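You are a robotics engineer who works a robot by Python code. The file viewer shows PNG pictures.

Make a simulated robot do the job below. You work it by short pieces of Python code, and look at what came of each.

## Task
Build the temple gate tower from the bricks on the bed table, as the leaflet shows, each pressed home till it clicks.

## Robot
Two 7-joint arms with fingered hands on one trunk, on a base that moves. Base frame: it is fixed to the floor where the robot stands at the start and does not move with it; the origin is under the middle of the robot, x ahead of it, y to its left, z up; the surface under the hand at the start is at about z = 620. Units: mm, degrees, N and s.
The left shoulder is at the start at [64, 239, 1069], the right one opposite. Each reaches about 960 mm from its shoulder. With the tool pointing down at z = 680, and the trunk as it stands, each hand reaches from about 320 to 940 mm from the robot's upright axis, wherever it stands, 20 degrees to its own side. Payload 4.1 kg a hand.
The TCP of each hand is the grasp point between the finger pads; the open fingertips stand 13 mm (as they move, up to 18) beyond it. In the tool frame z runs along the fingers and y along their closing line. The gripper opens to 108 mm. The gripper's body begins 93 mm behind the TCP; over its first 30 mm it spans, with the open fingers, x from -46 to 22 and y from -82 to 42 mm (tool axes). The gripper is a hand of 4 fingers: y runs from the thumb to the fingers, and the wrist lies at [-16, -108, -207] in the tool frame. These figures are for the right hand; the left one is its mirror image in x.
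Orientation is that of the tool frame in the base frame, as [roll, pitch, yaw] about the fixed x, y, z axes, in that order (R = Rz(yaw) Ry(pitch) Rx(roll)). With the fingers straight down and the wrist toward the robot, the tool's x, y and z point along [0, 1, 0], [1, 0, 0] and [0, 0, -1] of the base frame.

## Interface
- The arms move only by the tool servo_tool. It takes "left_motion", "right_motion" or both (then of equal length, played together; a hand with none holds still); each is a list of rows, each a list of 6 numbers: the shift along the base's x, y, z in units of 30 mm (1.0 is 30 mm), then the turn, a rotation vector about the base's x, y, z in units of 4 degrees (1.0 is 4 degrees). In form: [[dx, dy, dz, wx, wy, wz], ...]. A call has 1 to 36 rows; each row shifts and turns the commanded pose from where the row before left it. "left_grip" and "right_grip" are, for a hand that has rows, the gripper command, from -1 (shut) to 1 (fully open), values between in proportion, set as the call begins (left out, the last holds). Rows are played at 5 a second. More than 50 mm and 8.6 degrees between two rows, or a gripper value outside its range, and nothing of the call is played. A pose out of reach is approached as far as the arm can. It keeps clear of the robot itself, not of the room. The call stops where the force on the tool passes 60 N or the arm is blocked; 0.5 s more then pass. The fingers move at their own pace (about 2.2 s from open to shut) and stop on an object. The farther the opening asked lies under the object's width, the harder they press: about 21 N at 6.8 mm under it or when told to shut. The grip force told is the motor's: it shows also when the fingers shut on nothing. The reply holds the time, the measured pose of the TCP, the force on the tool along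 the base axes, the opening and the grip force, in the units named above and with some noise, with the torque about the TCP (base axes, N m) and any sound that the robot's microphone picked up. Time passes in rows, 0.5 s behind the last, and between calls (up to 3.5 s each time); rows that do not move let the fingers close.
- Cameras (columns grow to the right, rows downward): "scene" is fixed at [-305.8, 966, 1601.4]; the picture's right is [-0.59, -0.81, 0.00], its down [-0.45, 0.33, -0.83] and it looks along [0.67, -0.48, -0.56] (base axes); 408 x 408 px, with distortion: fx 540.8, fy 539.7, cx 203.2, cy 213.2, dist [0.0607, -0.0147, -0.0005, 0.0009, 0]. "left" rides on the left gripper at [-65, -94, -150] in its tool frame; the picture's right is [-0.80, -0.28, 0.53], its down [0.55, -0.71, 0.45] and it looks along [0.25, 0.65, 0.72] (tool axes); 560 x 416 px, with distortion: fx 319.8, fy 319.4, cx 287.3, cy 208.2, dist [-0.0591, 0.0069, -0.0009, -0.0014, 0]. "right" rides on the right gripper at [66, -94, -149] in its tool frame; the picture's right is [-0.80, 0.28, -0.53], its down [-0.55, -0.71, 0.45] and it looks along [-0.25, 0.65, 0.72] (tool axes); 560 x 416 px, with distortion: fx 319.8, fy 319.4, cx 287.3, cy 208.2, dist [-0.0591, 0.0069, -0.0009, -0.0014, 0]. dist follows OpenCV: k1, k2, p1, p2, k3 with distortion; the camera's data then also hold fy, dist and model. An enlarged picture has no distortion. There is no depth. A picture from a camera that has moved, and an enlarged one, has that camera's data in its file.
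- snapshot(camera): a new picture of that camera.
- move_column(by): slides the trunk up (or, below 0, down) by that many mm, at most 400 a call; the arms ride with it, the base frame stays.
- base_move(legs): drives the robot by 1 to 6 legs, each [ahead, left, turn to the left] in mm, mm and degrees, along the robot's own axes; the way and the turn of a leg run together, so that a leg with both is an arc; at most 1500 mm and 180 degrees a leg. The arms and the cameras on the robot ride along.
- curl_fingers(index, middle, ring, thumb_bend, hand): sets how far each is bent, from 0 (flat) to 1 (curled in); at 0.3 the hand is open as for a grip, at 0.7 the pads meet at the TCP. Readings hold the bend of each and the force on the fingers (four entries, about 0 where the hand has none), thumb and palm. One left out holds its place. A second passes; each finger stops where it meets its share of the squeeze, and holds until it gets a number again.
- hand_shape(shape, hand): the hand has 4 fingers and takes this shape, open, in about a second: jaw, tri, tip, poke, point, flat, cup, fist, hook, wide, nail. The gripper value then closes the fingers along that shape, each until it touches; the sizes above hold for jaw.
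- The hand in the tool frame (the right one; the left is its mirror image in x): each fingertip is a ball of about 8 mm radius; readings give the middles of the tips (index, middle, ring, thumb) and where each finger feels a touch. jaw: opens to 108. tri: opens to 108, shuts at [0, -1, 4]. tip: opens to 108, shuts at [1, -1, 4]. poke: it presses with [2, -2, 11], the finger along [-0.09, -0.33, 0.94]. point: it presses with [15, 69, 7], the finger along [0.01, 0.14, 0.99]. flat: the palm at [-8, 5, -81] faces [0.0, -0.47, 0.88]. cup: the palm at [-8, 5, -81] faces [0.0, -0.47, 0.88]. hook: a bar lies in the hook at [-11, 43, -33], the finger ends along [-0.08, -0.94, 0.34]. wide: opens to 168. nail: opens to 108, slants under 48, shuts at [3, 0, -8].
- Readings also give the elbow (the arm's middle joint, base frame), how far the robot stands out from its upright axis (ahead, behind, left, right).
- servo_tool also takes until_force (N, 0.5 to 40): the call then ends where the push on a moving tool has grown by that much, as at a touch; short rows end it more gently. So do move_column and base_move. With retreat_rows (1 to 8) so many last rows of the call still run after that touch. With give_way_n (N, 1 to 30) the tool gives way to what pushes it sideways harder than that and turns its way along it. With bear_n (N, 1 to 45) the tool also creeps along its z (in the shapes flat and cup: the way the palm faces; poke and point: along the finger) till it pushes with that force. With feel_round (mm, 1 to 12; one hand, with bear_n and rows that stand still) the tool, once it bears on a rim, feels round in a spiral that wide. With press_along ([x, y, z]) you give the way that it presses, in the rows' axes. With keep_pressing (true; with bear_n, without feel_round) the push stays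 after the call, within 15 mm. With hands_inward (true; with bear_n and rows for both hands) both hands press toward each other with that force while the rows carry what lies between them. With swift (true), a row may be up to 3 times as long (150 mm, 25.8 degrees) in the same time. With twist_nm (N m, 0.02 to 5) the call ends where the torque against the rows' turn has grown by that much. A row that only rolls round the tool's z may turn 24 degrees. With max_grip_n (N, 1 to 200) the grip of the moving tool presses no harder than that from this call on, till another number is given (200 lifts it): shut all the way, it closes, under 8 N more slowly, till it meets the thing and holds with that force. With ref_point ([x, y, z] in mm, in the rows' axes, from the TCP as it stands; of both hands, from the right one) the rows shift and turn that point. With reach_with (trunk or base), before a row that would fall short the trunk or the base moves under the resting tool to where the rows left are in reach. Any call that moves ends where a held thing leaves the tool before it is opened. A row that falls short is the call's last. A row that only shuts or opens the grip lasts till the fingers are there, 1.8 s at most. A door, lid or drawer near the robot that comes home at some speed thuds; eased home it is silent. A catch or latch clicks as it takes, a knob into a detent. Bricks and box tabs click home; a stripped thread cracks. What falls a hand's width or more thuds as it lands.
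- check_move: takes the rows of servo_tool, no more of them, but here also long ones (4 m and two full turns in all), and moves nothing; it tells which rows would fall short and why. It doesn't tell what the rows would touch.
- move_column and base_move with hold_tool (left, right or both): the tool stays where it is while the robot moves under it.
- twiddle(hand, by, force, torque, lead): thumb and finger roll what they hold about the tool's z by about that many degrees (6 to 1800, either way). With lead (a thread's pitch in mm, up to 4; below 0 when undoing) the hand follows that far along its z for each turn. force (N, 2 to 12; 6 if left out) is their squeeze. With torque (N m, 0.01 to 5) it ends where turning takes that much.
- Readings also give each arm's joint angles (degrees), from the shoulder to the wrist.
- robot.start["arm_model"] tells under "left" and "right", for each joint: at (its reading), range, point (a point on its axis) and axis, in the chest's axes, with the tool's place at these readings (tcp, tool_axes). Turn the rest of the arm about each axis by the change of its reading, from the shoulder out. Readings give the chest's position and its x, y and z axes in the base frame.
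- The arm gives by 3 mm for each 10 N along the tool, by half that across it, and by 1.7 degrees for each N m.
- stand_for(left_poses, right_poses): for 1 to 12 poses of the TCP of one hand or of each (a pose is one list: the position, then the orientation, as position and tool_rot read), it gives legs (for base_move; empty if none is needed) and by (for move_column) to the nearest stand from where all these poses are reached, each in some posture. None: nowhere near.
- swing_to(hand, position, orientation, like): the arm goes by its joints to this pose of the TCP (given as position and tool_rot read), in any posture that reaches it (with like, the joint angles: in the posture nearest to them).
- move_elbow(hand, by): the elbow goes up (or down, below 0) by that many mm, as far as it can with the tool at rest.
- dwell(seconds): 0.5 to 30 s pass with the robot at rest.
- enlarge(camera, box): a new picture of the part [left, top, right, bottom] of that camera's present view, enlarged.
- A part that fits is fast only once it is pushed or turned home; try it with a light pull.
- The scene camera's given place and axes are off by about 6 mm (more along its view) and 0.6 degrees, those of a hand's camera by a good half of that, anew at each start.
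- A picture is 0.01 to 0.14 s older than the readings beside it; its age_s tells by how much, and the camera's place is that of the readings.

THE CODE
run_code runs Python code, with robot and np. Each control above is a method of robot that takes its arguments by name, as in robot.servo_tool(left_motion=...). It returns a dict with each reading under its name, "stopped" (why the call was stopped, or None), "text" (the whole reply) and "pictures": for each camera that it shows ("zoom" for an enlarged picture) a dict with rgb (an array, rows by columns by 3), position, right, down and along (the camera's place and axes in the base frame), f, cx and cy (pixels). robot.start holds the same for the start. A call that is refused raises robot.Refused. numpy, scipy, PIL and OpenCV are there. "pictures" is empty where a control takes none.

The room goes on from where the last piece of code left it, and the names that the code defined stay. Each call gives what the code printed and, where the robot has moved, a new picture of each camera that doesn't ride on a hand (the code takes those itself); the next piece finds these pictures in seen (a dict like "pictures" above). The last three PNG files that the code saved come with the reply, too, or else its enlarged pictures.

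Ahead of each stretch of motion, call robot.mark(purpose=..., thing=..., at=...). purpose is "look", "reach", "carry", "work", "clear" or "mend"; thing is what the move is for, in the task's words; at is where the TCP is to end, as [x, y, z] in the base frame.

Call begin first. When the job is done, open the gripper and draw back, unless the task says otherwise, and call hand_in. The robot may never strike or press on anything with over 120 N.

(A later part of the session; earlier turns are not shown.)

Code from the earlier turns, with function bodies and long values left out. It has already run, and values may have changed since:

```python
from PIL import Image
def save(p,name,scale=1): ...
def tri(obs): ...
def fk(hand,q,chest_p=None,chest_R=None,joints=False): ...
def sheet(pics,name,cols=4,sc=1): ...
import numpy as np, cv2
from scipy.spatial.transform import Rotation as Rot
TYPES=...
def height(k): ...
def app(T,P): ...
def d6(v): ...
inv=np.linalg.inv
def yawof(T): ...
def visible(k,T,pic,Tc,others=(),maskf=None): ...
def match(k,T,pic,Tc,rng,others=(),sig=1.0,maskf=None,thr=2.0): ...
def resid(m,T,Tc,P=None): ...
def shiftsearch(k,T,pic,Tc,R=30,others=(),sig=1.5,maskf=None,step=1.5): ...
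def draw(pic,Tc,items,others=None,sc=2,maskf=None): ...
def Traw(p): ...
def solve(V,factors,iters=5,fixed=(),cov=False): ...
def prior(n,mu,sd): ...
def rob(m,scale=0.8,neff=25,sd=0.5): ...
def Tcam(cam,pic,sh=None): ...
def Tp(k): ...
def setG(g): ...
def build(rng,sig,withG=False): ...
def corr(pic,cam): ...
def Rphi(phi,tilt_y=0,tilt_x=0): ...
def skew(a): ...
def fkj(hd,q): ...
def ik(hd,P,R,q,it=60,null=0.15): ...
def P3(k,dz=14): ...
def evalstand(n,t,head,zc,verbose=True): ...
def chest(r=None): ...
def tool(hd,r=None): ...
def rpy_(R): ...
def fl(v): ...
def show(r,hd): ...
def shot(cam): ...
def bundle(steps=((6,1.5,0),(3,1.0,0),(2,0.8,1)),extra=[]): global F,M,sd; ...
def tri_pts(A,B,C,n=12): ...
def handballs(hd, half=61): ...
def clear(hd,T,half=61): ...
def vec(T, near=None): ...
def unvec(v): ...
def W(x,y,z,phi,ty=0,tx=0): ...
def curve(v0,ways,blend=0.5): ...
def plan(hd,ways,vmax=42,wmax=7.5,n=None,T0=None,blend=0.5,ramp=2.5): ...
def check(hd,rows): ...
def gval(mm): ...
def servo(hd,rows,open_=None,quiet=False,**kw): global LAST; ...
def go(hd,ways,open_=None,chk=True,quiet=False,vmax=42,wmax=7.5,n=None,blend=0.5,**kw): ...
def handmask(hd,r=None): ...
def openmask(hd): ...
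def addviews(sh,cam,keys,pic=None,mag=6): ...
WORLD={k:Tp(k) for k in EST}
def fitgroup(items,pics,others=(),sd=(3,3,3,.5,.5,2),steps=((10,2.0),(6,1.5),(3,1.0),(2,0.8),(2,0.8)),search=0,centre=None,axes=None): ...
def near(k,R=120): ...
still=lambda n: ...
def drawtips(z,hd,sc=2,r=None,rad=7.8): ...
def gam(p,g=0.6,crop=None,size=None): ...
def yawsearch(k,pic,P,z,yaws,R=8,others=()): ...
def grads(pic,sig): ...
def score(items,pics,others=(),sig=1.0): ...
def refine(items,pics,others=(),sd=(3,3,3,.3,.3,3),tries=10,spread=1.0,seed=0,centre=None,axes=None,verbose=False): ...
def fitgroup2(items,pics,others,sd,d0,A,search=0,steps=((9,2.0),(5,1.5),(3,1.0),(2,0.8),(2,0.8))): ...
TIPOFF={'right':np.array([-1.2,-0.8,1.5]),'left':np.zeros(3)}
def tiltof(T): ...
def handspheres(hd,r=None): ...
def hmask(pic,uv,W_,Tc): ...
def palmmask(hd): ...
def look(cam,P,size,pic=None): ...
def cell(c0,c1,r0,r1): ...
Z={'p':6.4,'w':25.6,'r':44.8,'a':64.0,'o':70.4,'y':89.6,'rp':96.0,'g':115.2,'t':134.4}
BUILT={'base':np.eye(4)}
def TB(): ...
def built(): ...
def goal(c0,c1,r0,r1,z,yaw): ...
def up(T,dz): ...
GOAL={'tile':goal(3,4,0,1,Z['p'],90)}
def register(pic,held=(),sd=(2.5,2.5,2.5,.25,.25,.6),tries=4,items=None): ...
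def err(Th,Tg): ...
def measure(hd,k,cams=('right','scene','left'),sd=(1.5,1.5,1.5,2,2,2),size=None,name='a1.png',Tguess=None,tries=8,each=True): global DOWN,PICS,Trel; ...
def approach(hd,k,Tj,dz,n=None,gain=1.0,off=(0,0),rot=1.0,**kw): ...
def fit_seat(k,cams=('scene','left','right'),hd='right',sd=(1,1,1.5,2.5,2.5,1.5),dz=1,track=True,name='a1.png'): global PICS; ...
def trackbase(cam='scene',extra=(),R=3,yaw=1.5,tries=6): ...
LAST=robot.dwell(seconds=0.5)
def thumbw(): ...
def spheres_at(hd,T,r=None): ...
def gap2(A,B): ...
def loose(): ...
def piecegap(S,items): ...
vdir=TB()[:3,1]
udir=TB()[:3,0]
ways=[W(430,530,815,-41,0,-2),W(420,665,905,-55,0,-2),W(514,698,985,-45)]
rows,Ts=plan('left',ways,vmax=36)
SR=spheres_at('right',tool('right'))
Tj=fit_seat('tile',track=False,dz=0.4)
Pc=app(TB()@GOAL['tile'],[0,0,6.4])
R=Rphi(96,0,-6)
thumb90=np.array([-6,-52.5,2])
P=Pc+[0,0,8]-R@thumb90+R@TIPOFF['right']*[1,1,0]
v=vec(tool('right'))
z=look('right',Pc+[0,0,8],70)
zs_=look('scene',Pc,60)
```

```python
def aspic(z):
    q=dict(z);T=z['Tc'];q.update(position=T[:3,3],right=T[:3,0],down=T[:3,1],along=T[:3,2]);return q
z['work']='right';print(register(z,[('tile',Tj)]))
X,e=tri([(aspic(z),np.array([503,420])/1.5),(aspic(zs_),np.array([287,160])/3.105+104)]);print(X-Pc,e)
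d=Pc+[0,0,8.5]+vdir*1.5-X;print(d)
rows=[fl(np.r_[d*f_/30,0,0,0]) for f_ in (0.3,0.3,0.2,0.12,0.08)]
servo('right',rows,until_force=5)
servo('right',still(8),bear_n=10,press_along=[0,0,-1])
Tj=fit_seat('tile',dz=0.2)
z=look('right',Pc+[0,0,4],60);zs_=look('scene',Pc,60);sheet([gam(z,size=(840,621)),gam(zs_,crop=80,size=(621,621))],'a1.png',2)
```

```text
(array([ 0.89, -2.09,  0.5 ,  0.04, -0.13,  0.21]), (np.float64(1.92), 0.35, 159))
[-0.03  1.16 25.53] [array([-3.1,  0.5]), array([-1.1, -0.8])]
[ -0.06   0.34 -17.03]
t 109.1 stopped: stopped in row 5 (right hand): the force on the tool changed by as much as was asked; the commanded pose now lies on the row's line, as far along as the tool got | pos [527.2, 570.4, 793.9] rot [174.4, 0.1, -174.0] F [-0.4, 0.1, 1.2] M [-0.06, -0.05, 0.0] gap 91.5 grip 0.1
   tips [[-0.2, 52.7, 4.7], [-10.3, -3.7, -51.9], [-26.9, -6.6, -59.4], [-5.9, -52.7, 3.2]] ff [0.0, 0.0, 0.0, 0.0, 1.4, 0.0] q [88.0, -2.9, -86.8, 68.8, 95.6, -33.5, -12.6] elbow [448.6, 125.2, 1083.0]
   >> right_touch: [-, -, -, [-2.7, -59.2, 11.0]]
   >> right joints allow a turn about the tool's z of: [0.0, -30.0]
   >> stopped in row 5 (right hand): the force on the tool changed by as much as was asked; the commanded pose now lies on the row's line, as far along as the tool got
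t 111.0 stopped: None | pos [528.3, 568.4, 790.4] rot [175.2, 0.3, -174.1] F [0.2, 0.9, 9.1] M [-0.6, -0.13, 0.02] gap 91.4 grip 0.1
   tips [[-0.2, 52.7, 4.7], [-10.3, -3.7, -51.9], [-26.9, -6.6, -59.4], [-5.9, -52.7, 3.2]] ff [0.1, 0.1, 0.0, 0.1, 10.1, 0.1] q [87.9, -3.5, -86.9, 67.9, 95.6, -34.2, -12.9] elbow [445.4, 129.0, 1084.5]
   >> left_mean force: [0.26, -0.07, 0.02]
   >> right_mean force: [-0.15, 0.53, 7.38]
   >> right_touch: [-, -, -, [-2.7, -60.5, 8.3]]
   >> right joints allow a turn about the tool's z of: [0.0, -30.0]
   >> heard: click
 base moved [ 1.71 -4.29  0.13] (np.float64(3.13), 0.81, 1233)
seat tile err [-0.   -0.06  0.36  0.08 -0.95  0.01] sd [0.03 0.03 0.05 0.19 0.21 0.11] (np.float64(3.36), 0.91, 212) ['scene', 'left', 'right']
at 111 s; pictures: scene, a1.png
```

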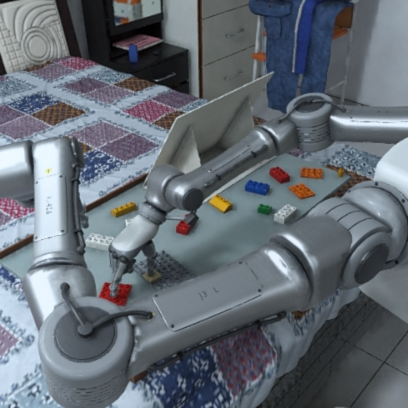

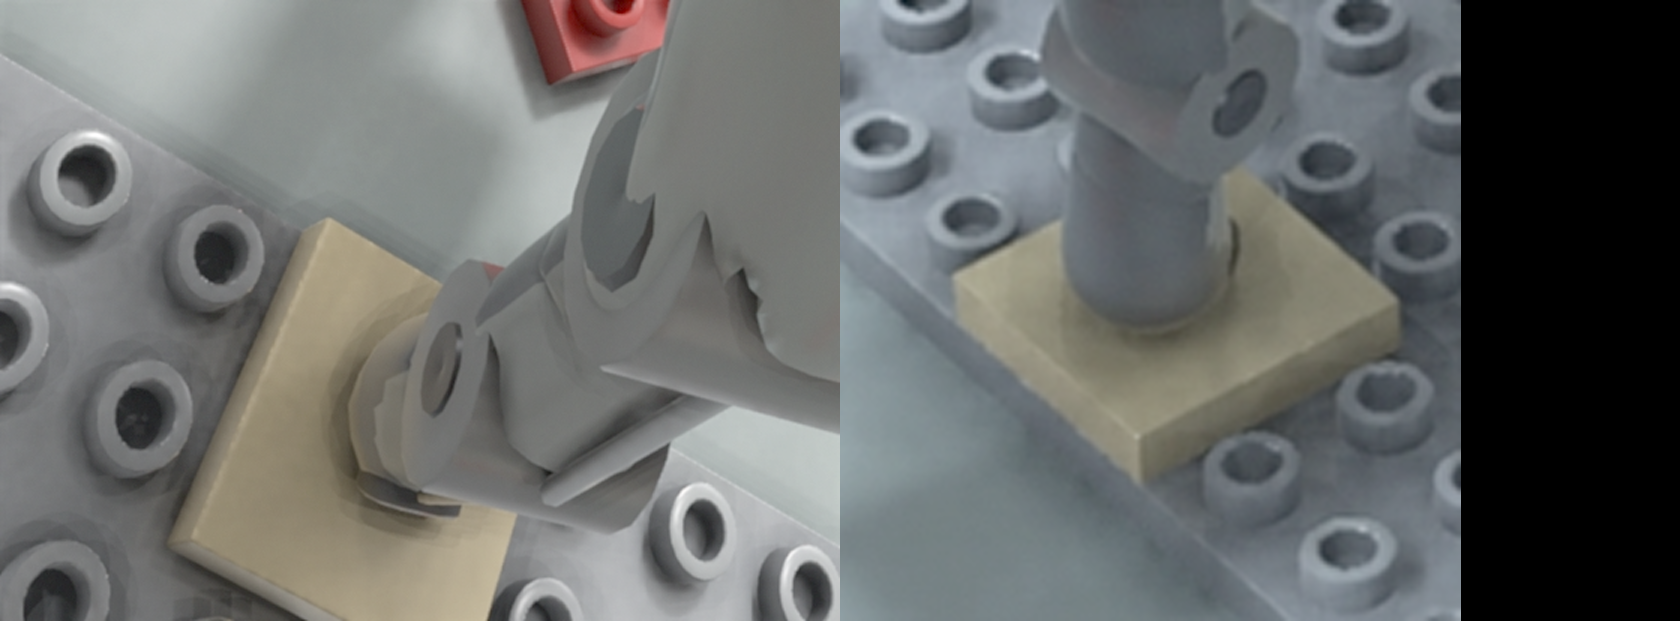

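```python
BUILT['tile']=GOAL['tile'];HELD=None;TIPOFF['right']=np.array([-1.2,-0.8,2.3]);TIPOFF['left']=np.array([0,0,1.0])
ZR={'right':763.7,'left':765.0}
robot.mark(purpose='clear',thing='tan tile',at=[530,555,850])
v=vec(tool('right'))
go('right',[W(v[0],v[1]-4,v[2]+30,96,0,-4),W(534,470,862,98)],vmax=30)
LAST=robot.hand_shape(shape='tri',hand='right');show(LAST,'right')
Tj=fit_seat('tile',dz=0.2)
def chain(hd,poses,T0=None):
    Ts=[tool(hd) if T0 is None else T0]+[unvec(p) for p in poses]
    rows=[fl(np.r_[(b[:3,3]-a[:3,3])/30,Rot.from_matrix(b[:3,:3]@a[:3,:3].T).as_rotvec(degrees=True)/4]) for a,b in zip(Ts[:-1],Ts[1:])]
    return check(hd,rows).split('\n')[0][:200]
ub=yawof(TB());print(TB()[:3,3],ub)
for nm,u_ in (('near',-48),('far',48)):
    p=app(TB(),[u_,0,0]);w=WORLD['whiteR'][:3,3];wl=WORLD['whiteL'][:3,3]
    print(nm,'R long',chain('right',[W(w[0],w[1],783,105),W(p[0],p[1],830,ub+90),W(p[0],p[1],789,ub+90)]))
    print(nm,'R short',chain('right',[W(w[0],w[1],783,15),W(p[0],p[1],830,ub),W(p[0],p[1],789,ub)]))
    print(nm,'L long',chain('left',[W(wl[0],wl[1],783,36),W(p[0],p[1],830,ub-90),W(p[0],p[1],789,ub-90)]))
    print(nm,'L short',chain('left',[W(wl[0],wl[1],783,-54),W(p[0],p[1],830,ub),W(p[0],p[1],789,ub)]))
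```

```text
t 112.7 stopped: None | pos [534.6, 470.7, 857.2] rot [178.5, -0.1, -172.1] F [-0.3, -0.1, -1.1] M [0.01, 0.0, 0.02] gap 91.7 grip 0.1
   tips [[-0.2, 52.7, 4.7], [-10.3, -3.7, -51.9], [-26.9, -6.6, -59.4], [-5.9, -52.7, 3.2]] ff [0.1, 0.0, 0.1, 0.1, 0.0, 0.1] q [92.1, 13.7, -85.8, 89.2, 96.0, -38.5, -7.8] elbow [477.7, 34.0, 1145.0]
   >> right joints allow a turn about the tool's z of: [10.0, -60.0]
t 113.6 stopped: None | pos [534.8, 470.8, 857.1] rot [178.6, 0.0, -172.0] F [-0.8, 1.1, -0.3] M [-0.01, -0.03, -0.05] gap 101.4 grip 0.1
   tips [[9.0, 59.6, 4.7], [-10.1, 54.9, 4.2], [-26.9, -6.6, -59.4], [-6.9, -61.3, 1.7]] ff [0.0, 0.1, 0.1, 0.0, 0.0, 0.0] q [92.1, 13.6, -85.7, 89.1, 96.2, -38.7, -7.9] elbow [477.7, 34.0, 1145.0]
 base moved [ 0.04 -0.11 -0.02] (np.float64(3.35), 0.84, 1463)
seat tile err [ 0.02 -0.05  0.27 -0.26 -0.36 -0.06] sd [0.02 0.02 0.03 0.12 0.14 0.08] (np.float64(4.13), 0.98, 312) ['scene', 'left', 'right']
[540.76 483.36 766.14] 3.5207722051610886
near R long every row is in reach
near R short every row is in reach
near L long left hand would fall short: row 1, 2 (row 1: the arm would meet the other arm; short by 54.0 mm and 13.0 degrees; another posture of the arm reaches the last pose; with reach_with the robot looks for 
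near L short every row is in reach
far R long every row is in reach
far R short every row is in reach
far L long left hand would fall short: row 1, 2 (row 1: the arm would meet the other arm; short by 54.0 mm and 13.0 degrees; another posture of the arm reaches the last pose; with reach_with the robot looks for 
far L short left hand would fall short: row 3 (row 3: the arm would meet the other arm; short by 23.0 mm and 0.0 degrees; the last pose is in reach with the trunk moved by -50.0 mm; with reach_with the robot look
at 114 s; pictures: scene, a1.png
```

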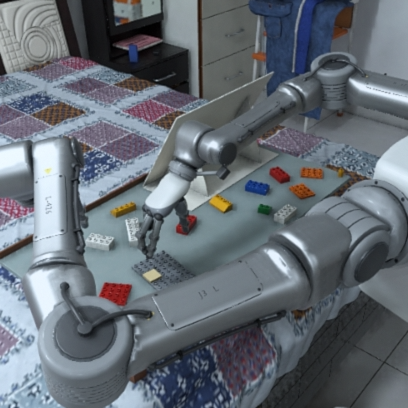

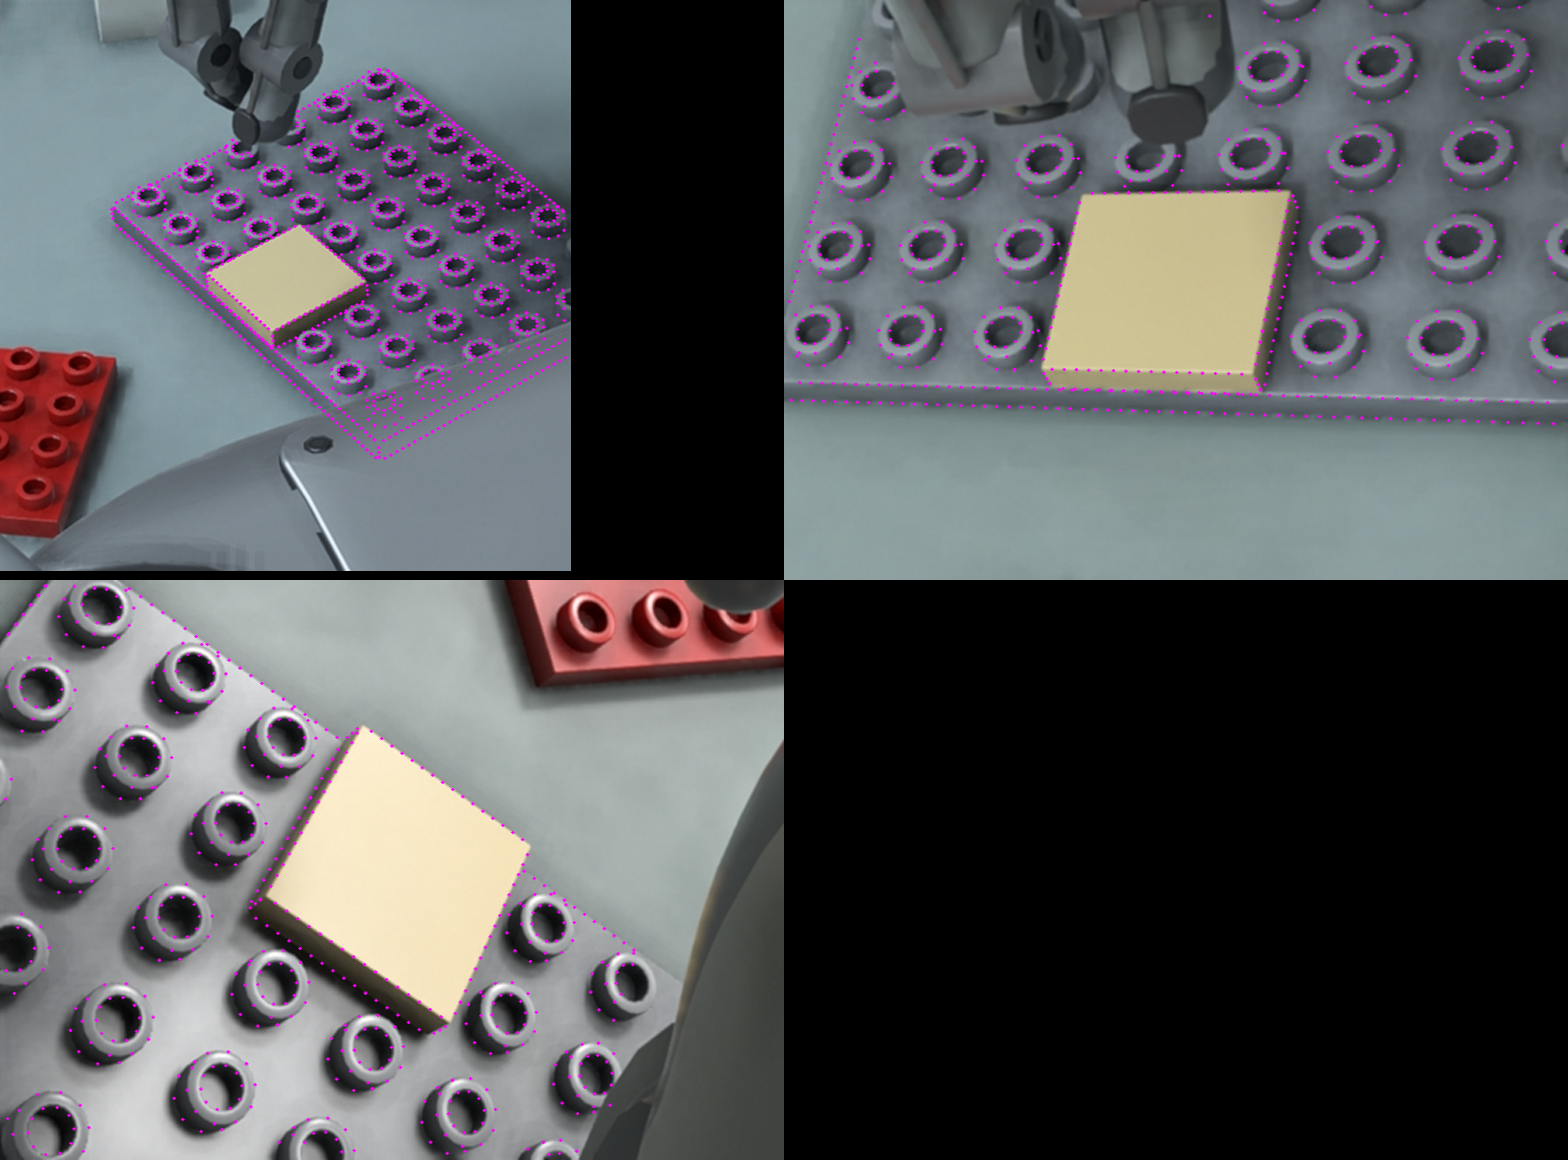

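```python
def hover_measure(hd,k,sd=(2.5,2.5,1.5,.1,.1,1.5),save_=True):
    T=WORLD[k];size=max(TYPES[k][1:])*16+32
    z=look(hd,app(T,[0,0,height(k)*0.7]),size)
    D,d,s_,q=refine([(k,T)],[z],others=near(k),sd=sd,tries=6)
    print(' ',k,'seen',d,q)
    if save_: sheet([draw(z,z['Tc'],[(k,D@T)],sc=1.4,maskf=hmask)],'a1.png',1)
    assert q[1]>0.55,'poor fit'
    return D@T
def grasp_pose(hd,Tk,phi,h,local=(0,0),ty=0,tx=0):
    """TCP pose that puts the tip centres h above the piece's foot; Tk as seen by this hand's camera"""
    R=Rphi(phi,ty,tx);tips=np.array(LAST[hd+'_fingertips']);sh=LAST[hd+'_shape']
    mid=np.array([-1.0 if hd=='right' else 1.0,0,3.7]) if sh in('tri','jaw') else np.array([0,0,3.7])
    P=app(Tk,[local[0],local[1],h])+R@TIPOFF[hd]-R@mid
    return W(*P,phi,ty,tx)
def intool(hd,Tk): return (inv(tool(hd))@Tk)[:3,3]+TIPOFF[hd]
k='whiteR';T=WORLD[k];phi=yawof(T)+90;g=grasp_pose('right',T,phi,15.5)
robot.mark(purpose='reach',thing='white 2x4 brick',at=fl(g[:3]))
go('right',[g+W(0,25,70,0),g+W(0,0,32,0)],open_=77)
Tk=hover_measure('right',k);g=grasp_pose('right',Tk,yawof(Tk)+90,15.5)
go('right',[g],vmax=14,until_force=8,chk=False)
WORLD[k]=Tk;Tk=hover_measure('right',k);print('in tool',intool('right',Tk))
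```

```text
t 116.5 stopped: None | pos [536.3, 99.0, 816.0] rot [-179.9, -0.2, -165.0] F [0.2, -0.8, -1.1] M [0.01, 0.04, 0.0] gap 77.5 grip 0.0
   tips [[8.8, 46.4, 4.1], [-10.1, 46.5, 3.9], [-27.2, -7.8, -59.7], [-5.0, -46.2, 3.6]] ff [0.0, 0.0, 0.1, 0.0, 0.0, 0.0] q [76.4, 59.5, -83.7, 116.1, 111.5, -46.2, -46.2] elbow [394.4, -269.0, 1139.2]
   >> right joints allow a turn about the tool's z of: [170.0, -160.0]
  whiteR seen [ 0.07 -1.17 -0.26  0.02 -0.02  0.08] (np.float64(3.47), 0.83, 473)
t 118.5 stopped: None | pos [536.6, 100.1, 782.9] rot [-179.9, -0.2, -165.0] F [-0.2, 0.9, 0.3] M [-0.03, 0.0, -0.02] gap 77.5 grip 0.0
   tips [[8.8, 46.4, 4.1], [-10.1, 46.5, 3.9], [-27.2, -7.8, -59.7], [-5.0, -46.2, 3.6]] ff [0.0, 0.0, 0.0, 0.0, 0.0, 0.1] q [73.5, 57.7, -84.8, 114.2, 108.9, -44.8, -47.4] elbow [399.0, -267.5, 1118.3]
   >> right joints allow a turn about the tool's z of: [170.0, -170.0]
  whiteR seen [-1.43  0.2   0.19  0.03 -0.02 -0.13] (np.float64(3.04), 0.81, 425)
in tool [-0.35 -1.61 19.13]
at 119 s; pictures: scene, a1.png
```

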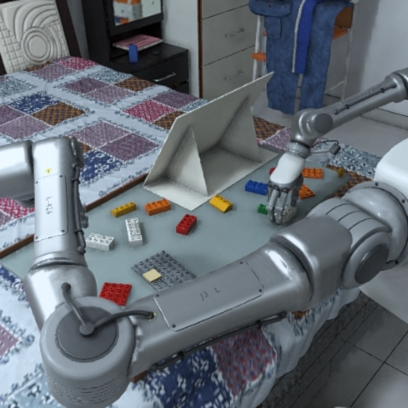

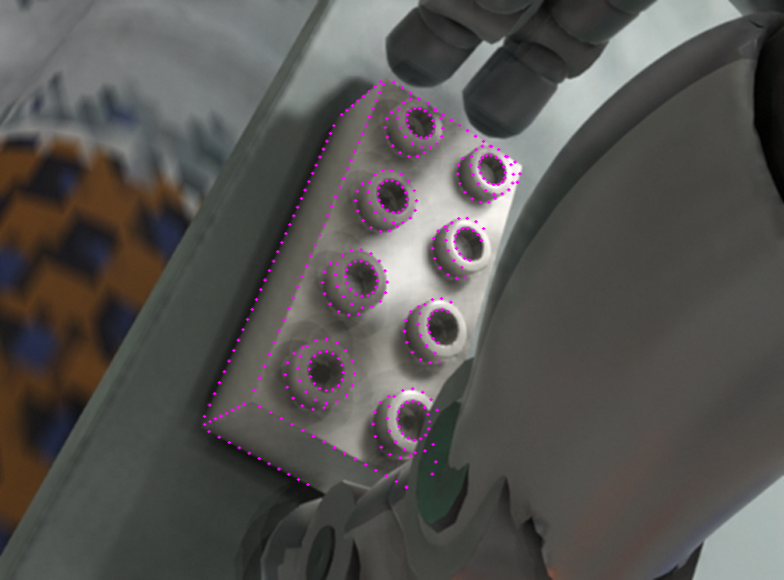

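```python
def held_fit(hd,k,T,sd=(2,2,1.5,2,2,2.5),save_=True,tries=8):
    z=look(hd,app(T,[0,0,height(k)*0.7]),max(TYPES[k][1:])*16+32)
    D,d,s_,q=refine([(k,T)],[z],sd=sd,tries=tries);print(' held',k,d,q,'in tool',intool(hd,D@T))
    if save_: sheet([draw(z,z['Tc'],[(k,D@T)],sc=1.4,maskf=hmask)],'a1.png',1)
    return D@T
servo('right',still(4),open_=55,max_grip_n=20)
Th=held_fit('right',k,Tk);Trel=inv(tool('right'))@Th
zs_=look('scene',Th[:3,3]+[0,0,15],100);Image.fromarray(gam(zs_,crop=130,size=(700,700))).save('a2.png')
```

```text
t 120.4 stopped: None | pos [536.4, 100.3, 783.0] rot [-179.9, -0.2, -165.0] F [0.1, 0.5, 0.3] M [-0.01, 0.03, -0.03] gap 57.9 grip 9.8
   tips [[8.3, 36.0, 5.6], [-9.2, 37.1, 4.1], [-26.8, -6.3, -70.2], [-4.8, -38.8, 2.6]] ff [4.2, 4.3, 0.0, 0.1, 8.7, 0.1] q [73.5, 57.7, -84.8, 114.2, 108.9, -44.7, -47.4] elbow [399.0, -267.5, 1118.3]
   >> left_mean force: [-0.06, 0.06, -0.01]
   >> right_mean force: [0.04, 0.12, 0.12]
   >> right_touch: [[9.2, 30.9, 5.4], [-8.9, 31.0, 4.5], -, [-3.3, -33.1, 3.2]]
   >> right joints allow a turn about the tool's z of: [170.0, -170.0]
 held whiteR [ 0.23 -0.62 -0.06  0.03 -0.28  0.48] (np.float64(3.14), 0.83, 399) in tool [-0.55 -2.51 19.3 ]
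at 120 s; pictures: scene, a1.png, a2.png
```

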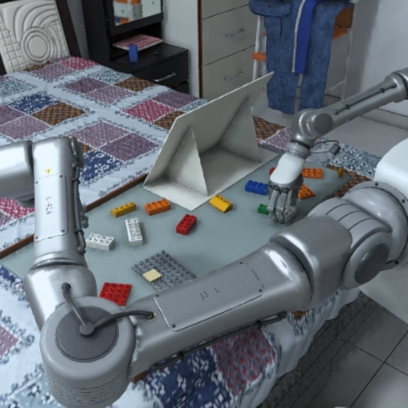

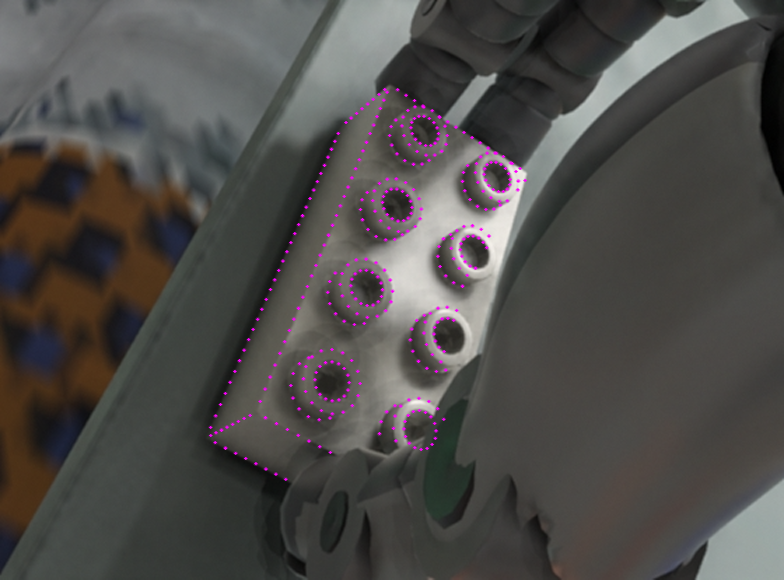

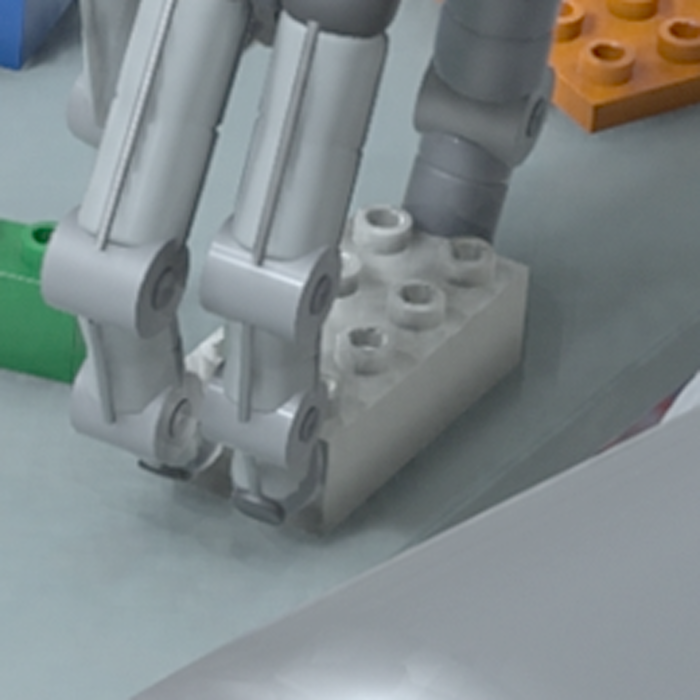

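```python
GOAL['whiteR']=goal(6,7,1,4,Z['p'],0);HELD=k
def carry(hd,k,lift=35,hover=13,via=None,open_=None,top=None,**kw):
    vt=vec(up(TB()@GOAL[k],hover)@inv(Trel));v0=vec(tool(hd));vt[3]=kw.pop('phi',None) or vt[3]
    robot.mark(purpose='carry',thing=NAME[k],at=fl(vt[:3]-[0,0,hover]))
    zt=max(v0[2]+lift,vt[2]+(18 if top is None else top))
    a=v0.copy();a[2]+=lift if zt-v0[2]<lift*1.6 else max(lift,(zt-v0[2])*0.7);b=vt.copy();b[2]=zt
    ways=[a]+(via or [])+[b,vt];rows,Ts=plan(hd,ways,vmax=36,wmax=7)
    t_=check(hd,rows);assert 'every row is in reach' in t_,t_
    other='left' if hd=='right' else 'right';So=spheres_at(other,tool(other));t,nx,ny=TYPES[k]
    pts=np.array([[x,y,0,0.] for x in np.linspace(-nx*8,nx*8,2*nx+1) for y in np.linspace(-ny*8,ny*8,2*ny+1)])
    g1=min(gap2(spheres_at(hd,T),So) for T in Ts);g2=min(piecegap(spheres_at(hd,T),loose()+built()) for T in Ts[2:]);g3=min(piecegap(np.c_[app(T@Trel,pts[:,:3]),pts[:,3]],loose()+built()) for T in Ts[3:])
    g4=min(clear(hd,T,LAST[hd+'_finger_gap']/2+8) for T in Ts)
    print('gaps: other hand',round(g1),'fingers',g2,'piece',g3,'stand',round(g4))
    assert g1>25 and g2[0]>2 and g3[0]>4 and g4>3
    return servo(hd,rows,open_,**kw)
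NAME={'whiteR':'white 2x4 brick','whiteL':'white 2x4 brick','redR':'red 2x4 brick','redL':'red 2x4 brick','archA':'white arch','archB':'white arch','oplA':'orange 3x4 plate','oplB':'orange 3x4 plate',
'yelL':'yellow slope','yelR':'yellow slope','blue':'blue 2x4 brick','rplate':'red 4x4 plate','greenL':'green slope','greenR':'green slope','orange':'orange 2x4 brick',**{'gold'+c:'gold round brick' for c in 'ABCD'}}
carry('right',k,open_=47)
Tj=measure('right',k)
```

```text
gaps: other hand 118 fingers (np.float64(12.1), 'base') piece (np.float64(8.7), 'base') stand 149
t 123.9 stopped: None | pos [494.4, 481.4, 802.9] rot [-179.7, -0.3, -176.9] F [-0.2, 0.2, -0.4] M [0.0, 0.02, -0.02] gap 55.5 grip 20.6
   tips [[9.8, 35.4, 4.2], [-8.4, 36.1, 3.4], [-27.1, -4.6, -70.6], [-4.3, -38.0, 2.9]] ff [9.9, 10.2, 0.0, 0.0, 20.1, 0.1] q [87.2, 10.3, -90.2, 93.1, 77.0, -37.0, 11.6] elbow [475.5, 42.2, 1103.7]
   >> right_touch: [[9.3, 31.2, 3.7], [-9.1, 31.2, 4.3], -, [-4.5, -32.6, 3.4]]
   >> right joints allow a turn about the tool's z of: [140.0, -70.0]
 reg right [ 0.06 -0.76 -0.    0.07 -0.02 -0.01] (np.float64(2.68), 0.67, 214)
 reg scene [-0.42  0.34  0.47  0.06 -0.07  0.08] (np.float64(2.31), 0.57, 613)
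 reg left [-0.73  0.46  2.08  0.34  0.18 -0.16] (np.float64(2.91), 0.72, 436)
joint: err [ 2.89  0.43 13.27 -0.12 -0.02  0.32] sd [0.05 0.05 0.04 0.13 0.14 0.08] (np.float64(3.11), 0.77, 967) moved [ 2.    0.67 -0.14  0.13  0.18  0.24]
    right [ 2.56  0.47 13.19 -0.24  0.31  0.09] (np.float64(3.28), 0.85, 383)
    scene [ 2.79  0.22 13.27 -0.25  0.36  0.06] (np.float64(3.14), 0.86, 441)
    left [ 2.89  0.52 13.24 -0.93  0.82  0.21] (np.float64(2.76), 0.77, 144)
at 124 s; pictures: scene, a1.png
```

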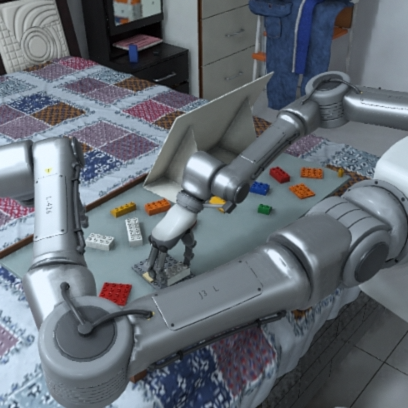

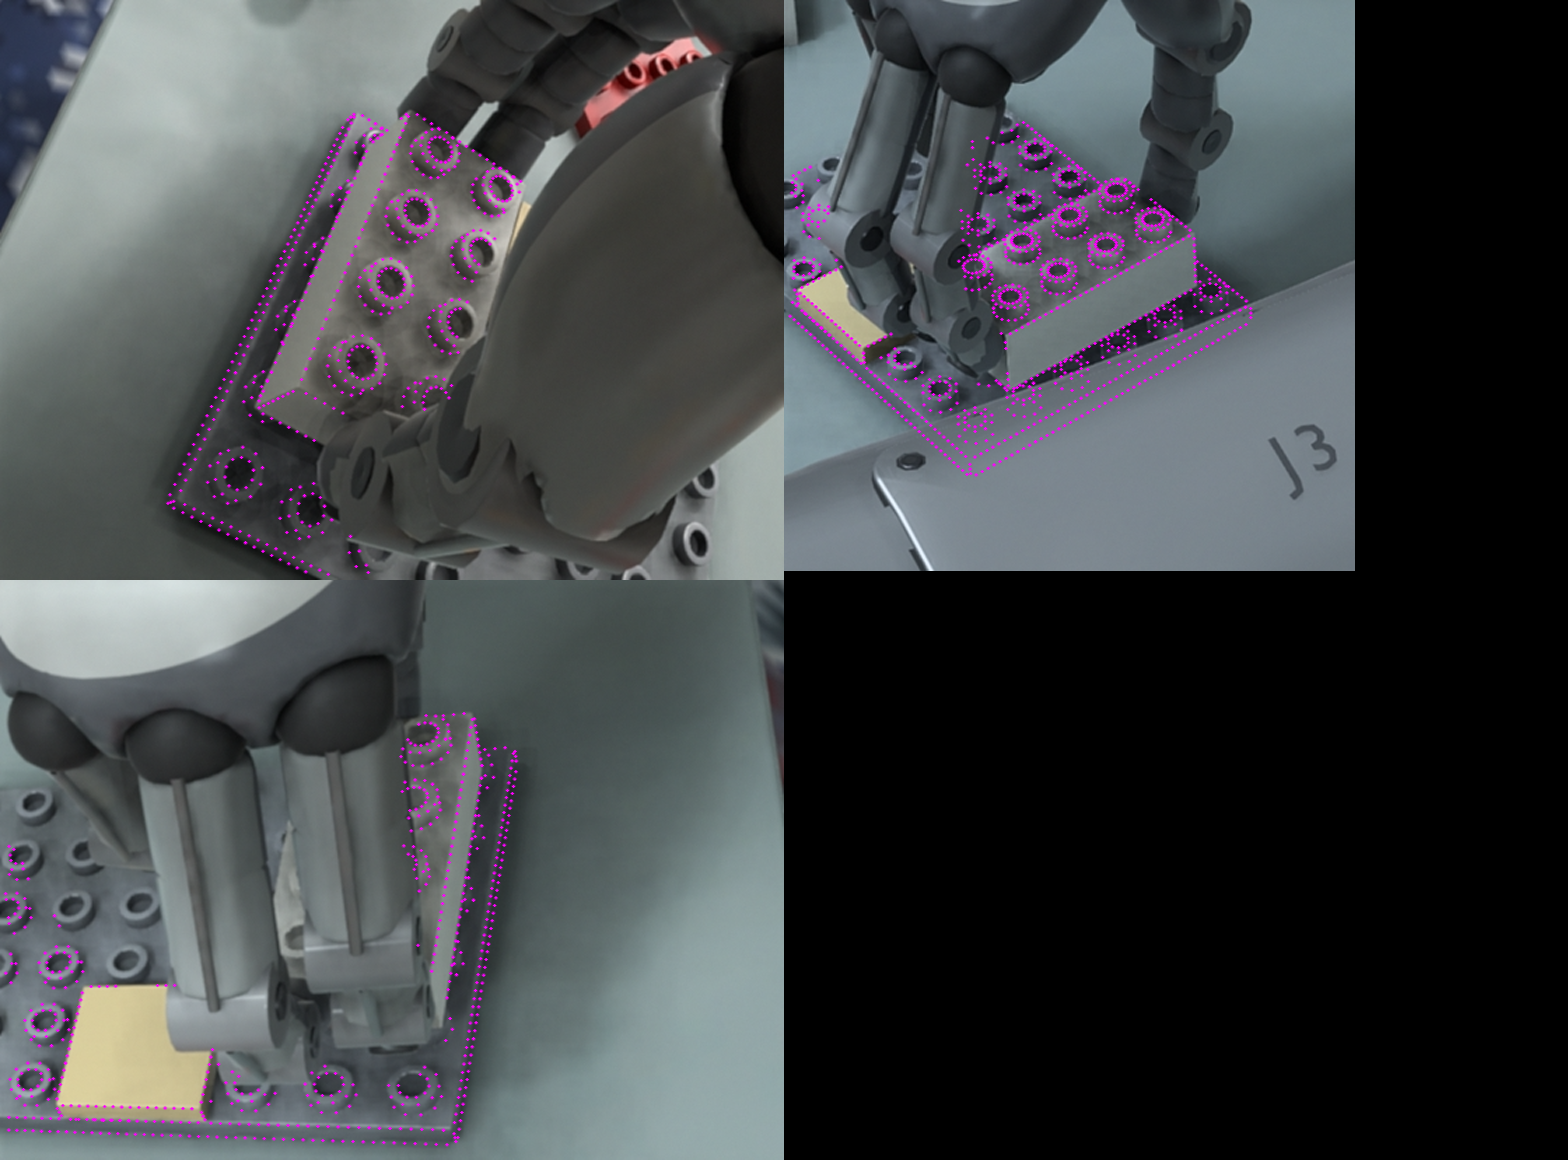

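```python
_look=look
def armspheres(hd):
    c_,R_=chest();P,Rt,J=fk(hd,LAST[hd+'_joint angles'],c_,R_,True);S=[]
    for a,b,r_ in ((J[1],J[3],66),(J[3],J[5],56)):
        S+=[np.r_[a+(b-a)*u,r_] for u in np.linspace(0,1,14)]
    return np.array(S+[np.r_[J[3],85]])
def look(cam,P,size,pic=None):
    z=_look(cam,P,size,pic)
    if z is not None: z['occ']=np.vstack([z['occ']]+[armspheres(h_) for h_ in('left','right') if h_!=cam])
    return z
def settle(hd,k,Tj,dz=7,tol=0.6,**kw):
    for i in range(3):
        approach(hd,k,Tj,dz,quiet=True,vmax=4)
        Tj=measure(hd,k,sd=(1,1,1,.7,.7,.7),each=False,tries=4,**kw);e=err(Tj,TB()@GOAL[k])
        if np.abs(e[:2]).max()<tol+0.15*i and abs(e[5])<0.8: break
        dz=min(dz,max(6.0,e[2]-1.0))
    return Tj
Tj=settle('right',k,Tj)
robot.mark(purpose='work',thing=NAME[k],at=fl(np.array(LAST['right_position'])-[0,0,7]))
approach('right',k,Tj,1.5,rot=0,vmax=2,until_force=5)
Tj=measure('right',k,sd=(1,1,1.5,1.5,1.5,1),each=False,tries=4)
```

```text
reg right [ 0.09 -2.03  1.7   0.09  0.1   0.16] (np.float64(2.59), 0.54, 173)
 reg scene [ 0.06  0.07 -0.03  0.05  0.02  0.06] (np.float64(2.81), 0.7, 105)
 reg left [ 1.3  -2.03 -1.65 -0.27 -0.32  0.21] (np.float64(3.03), 0.76, 410)
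joint: err [-0.51  1.84  3.86  0.14 -0.8   0.04] sd [0.04 0.07 0.08 0.16 0.14 0.08] (np.float64(2.69), 0.61, 550) moved [-1.65  1.1  -0.91  0.32 -0.53 -0.1 ]
 reg right [ 3.76  0.59 -4.88  0.03 -0.23 -1.28] (np.float64(2.64), 0.53, 130)
 reg scene [ 0.26  0.03 -0.27 -0.09  0.02 -0.1 ] (np.float64(2.28), 0.6, 85)
 reg left [-0.96  0.01  1.55  0.07 -0.06 -0.03] (np.float64(3.15), 0.81, 312)
joint: err [-3.7  -2.48 11.51  0.74  0.44  0.71] sd [0.11 0.08 0.08 0.17 0.29 0.09] (np.float64(2.43), 0.49, 619) moved [ 0.61  0.85 -0.72  0.6   0.06 -0.28]
 reg right [-0.4  -0.39  0.58  0.04 -0.01  0.02] (np.float64(2.58), 0.52, 207)
 reg scene [-0.34  0.38  0.31 -0.04 -0.05 -0.  ] (np.float64(2.93), 0.71, 118)
 reg left [-0.46 -0.59  0.51 -0.09 -0.06  0.03] (np.float64(2.86), 0.79, 406)
joint: err [ 2.95 -0.18  4.45 -0.57  1.12 -0.75] sd [0.05 0.05 0.05 0.14 0.15 0.07] (np.float64(2.82), 0.79, 591) moved [-1.29 -0.91  3.2  -0.93  1.16  0.24]
t 129.4 stopped: stopped in row 5 (right hand): the force on the tool changed by as much as was asked; the commanded pose now lies on the row's line, as far along as the tool got | pos [494.7, 481.5, 793.2] rot [-179.6, -0.7, -178.0] F [0.1, 1.1, 2.8] M [0.09, 0.01, 0.0] gap 50.1 grip 15.0
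   tips [[10.0, 33.9, 4.9], [-10.0, 32.4, 3.8], [-27.1, -4.6, -70.6], [-3.0, -35.8, 3.1]] ff [7.8, 7.5, 0.1, 0.0, 14.6, 0.0] q [86.1, 9.8, -90.6, 92.5, 75.5, -36.9, 13.0] elbow [474.0, 44.4, 1096.5]
   >> right_touch: [[9.2, 30.5, 5.3], [-10.2, 31.8, 4.0], -, [-3.0, -32.6, 2.6]]
   >> right joints allow a turn about the tool's z of: [130.0, -70.0]
   >> stopped in row 5 (right hand): the force on the tool changed by as much as was asked; the commanded pose now lies on the row's line, as far along as the tool got
 reg right [ 1.4   0.25  1.07 -0.09 -0.01  0.69] (np.float64(2.66), 0.56, 167)
 reg scene [-0.01  0.12  0.01  0.08 -0.    0.11] (np.float64(3.01), 0.73, 106)
 reg left [-0.39 -0.56  0.43  0.02 -0.18  0.02] (np.float64(2.89), 0.83, 340)
joint: err [-1.7  -0.43  4.43 -0.88  0.82 -0.2 ] sd [0.05 0.06 0.07 0.15 0.16 0.08] (np.float64(2.55), 0.6, 612) moved [-1.02 -1.75  0.38 -0.83 -0.23  1.43]
at 129 s; pictures: scene, a1.png
```

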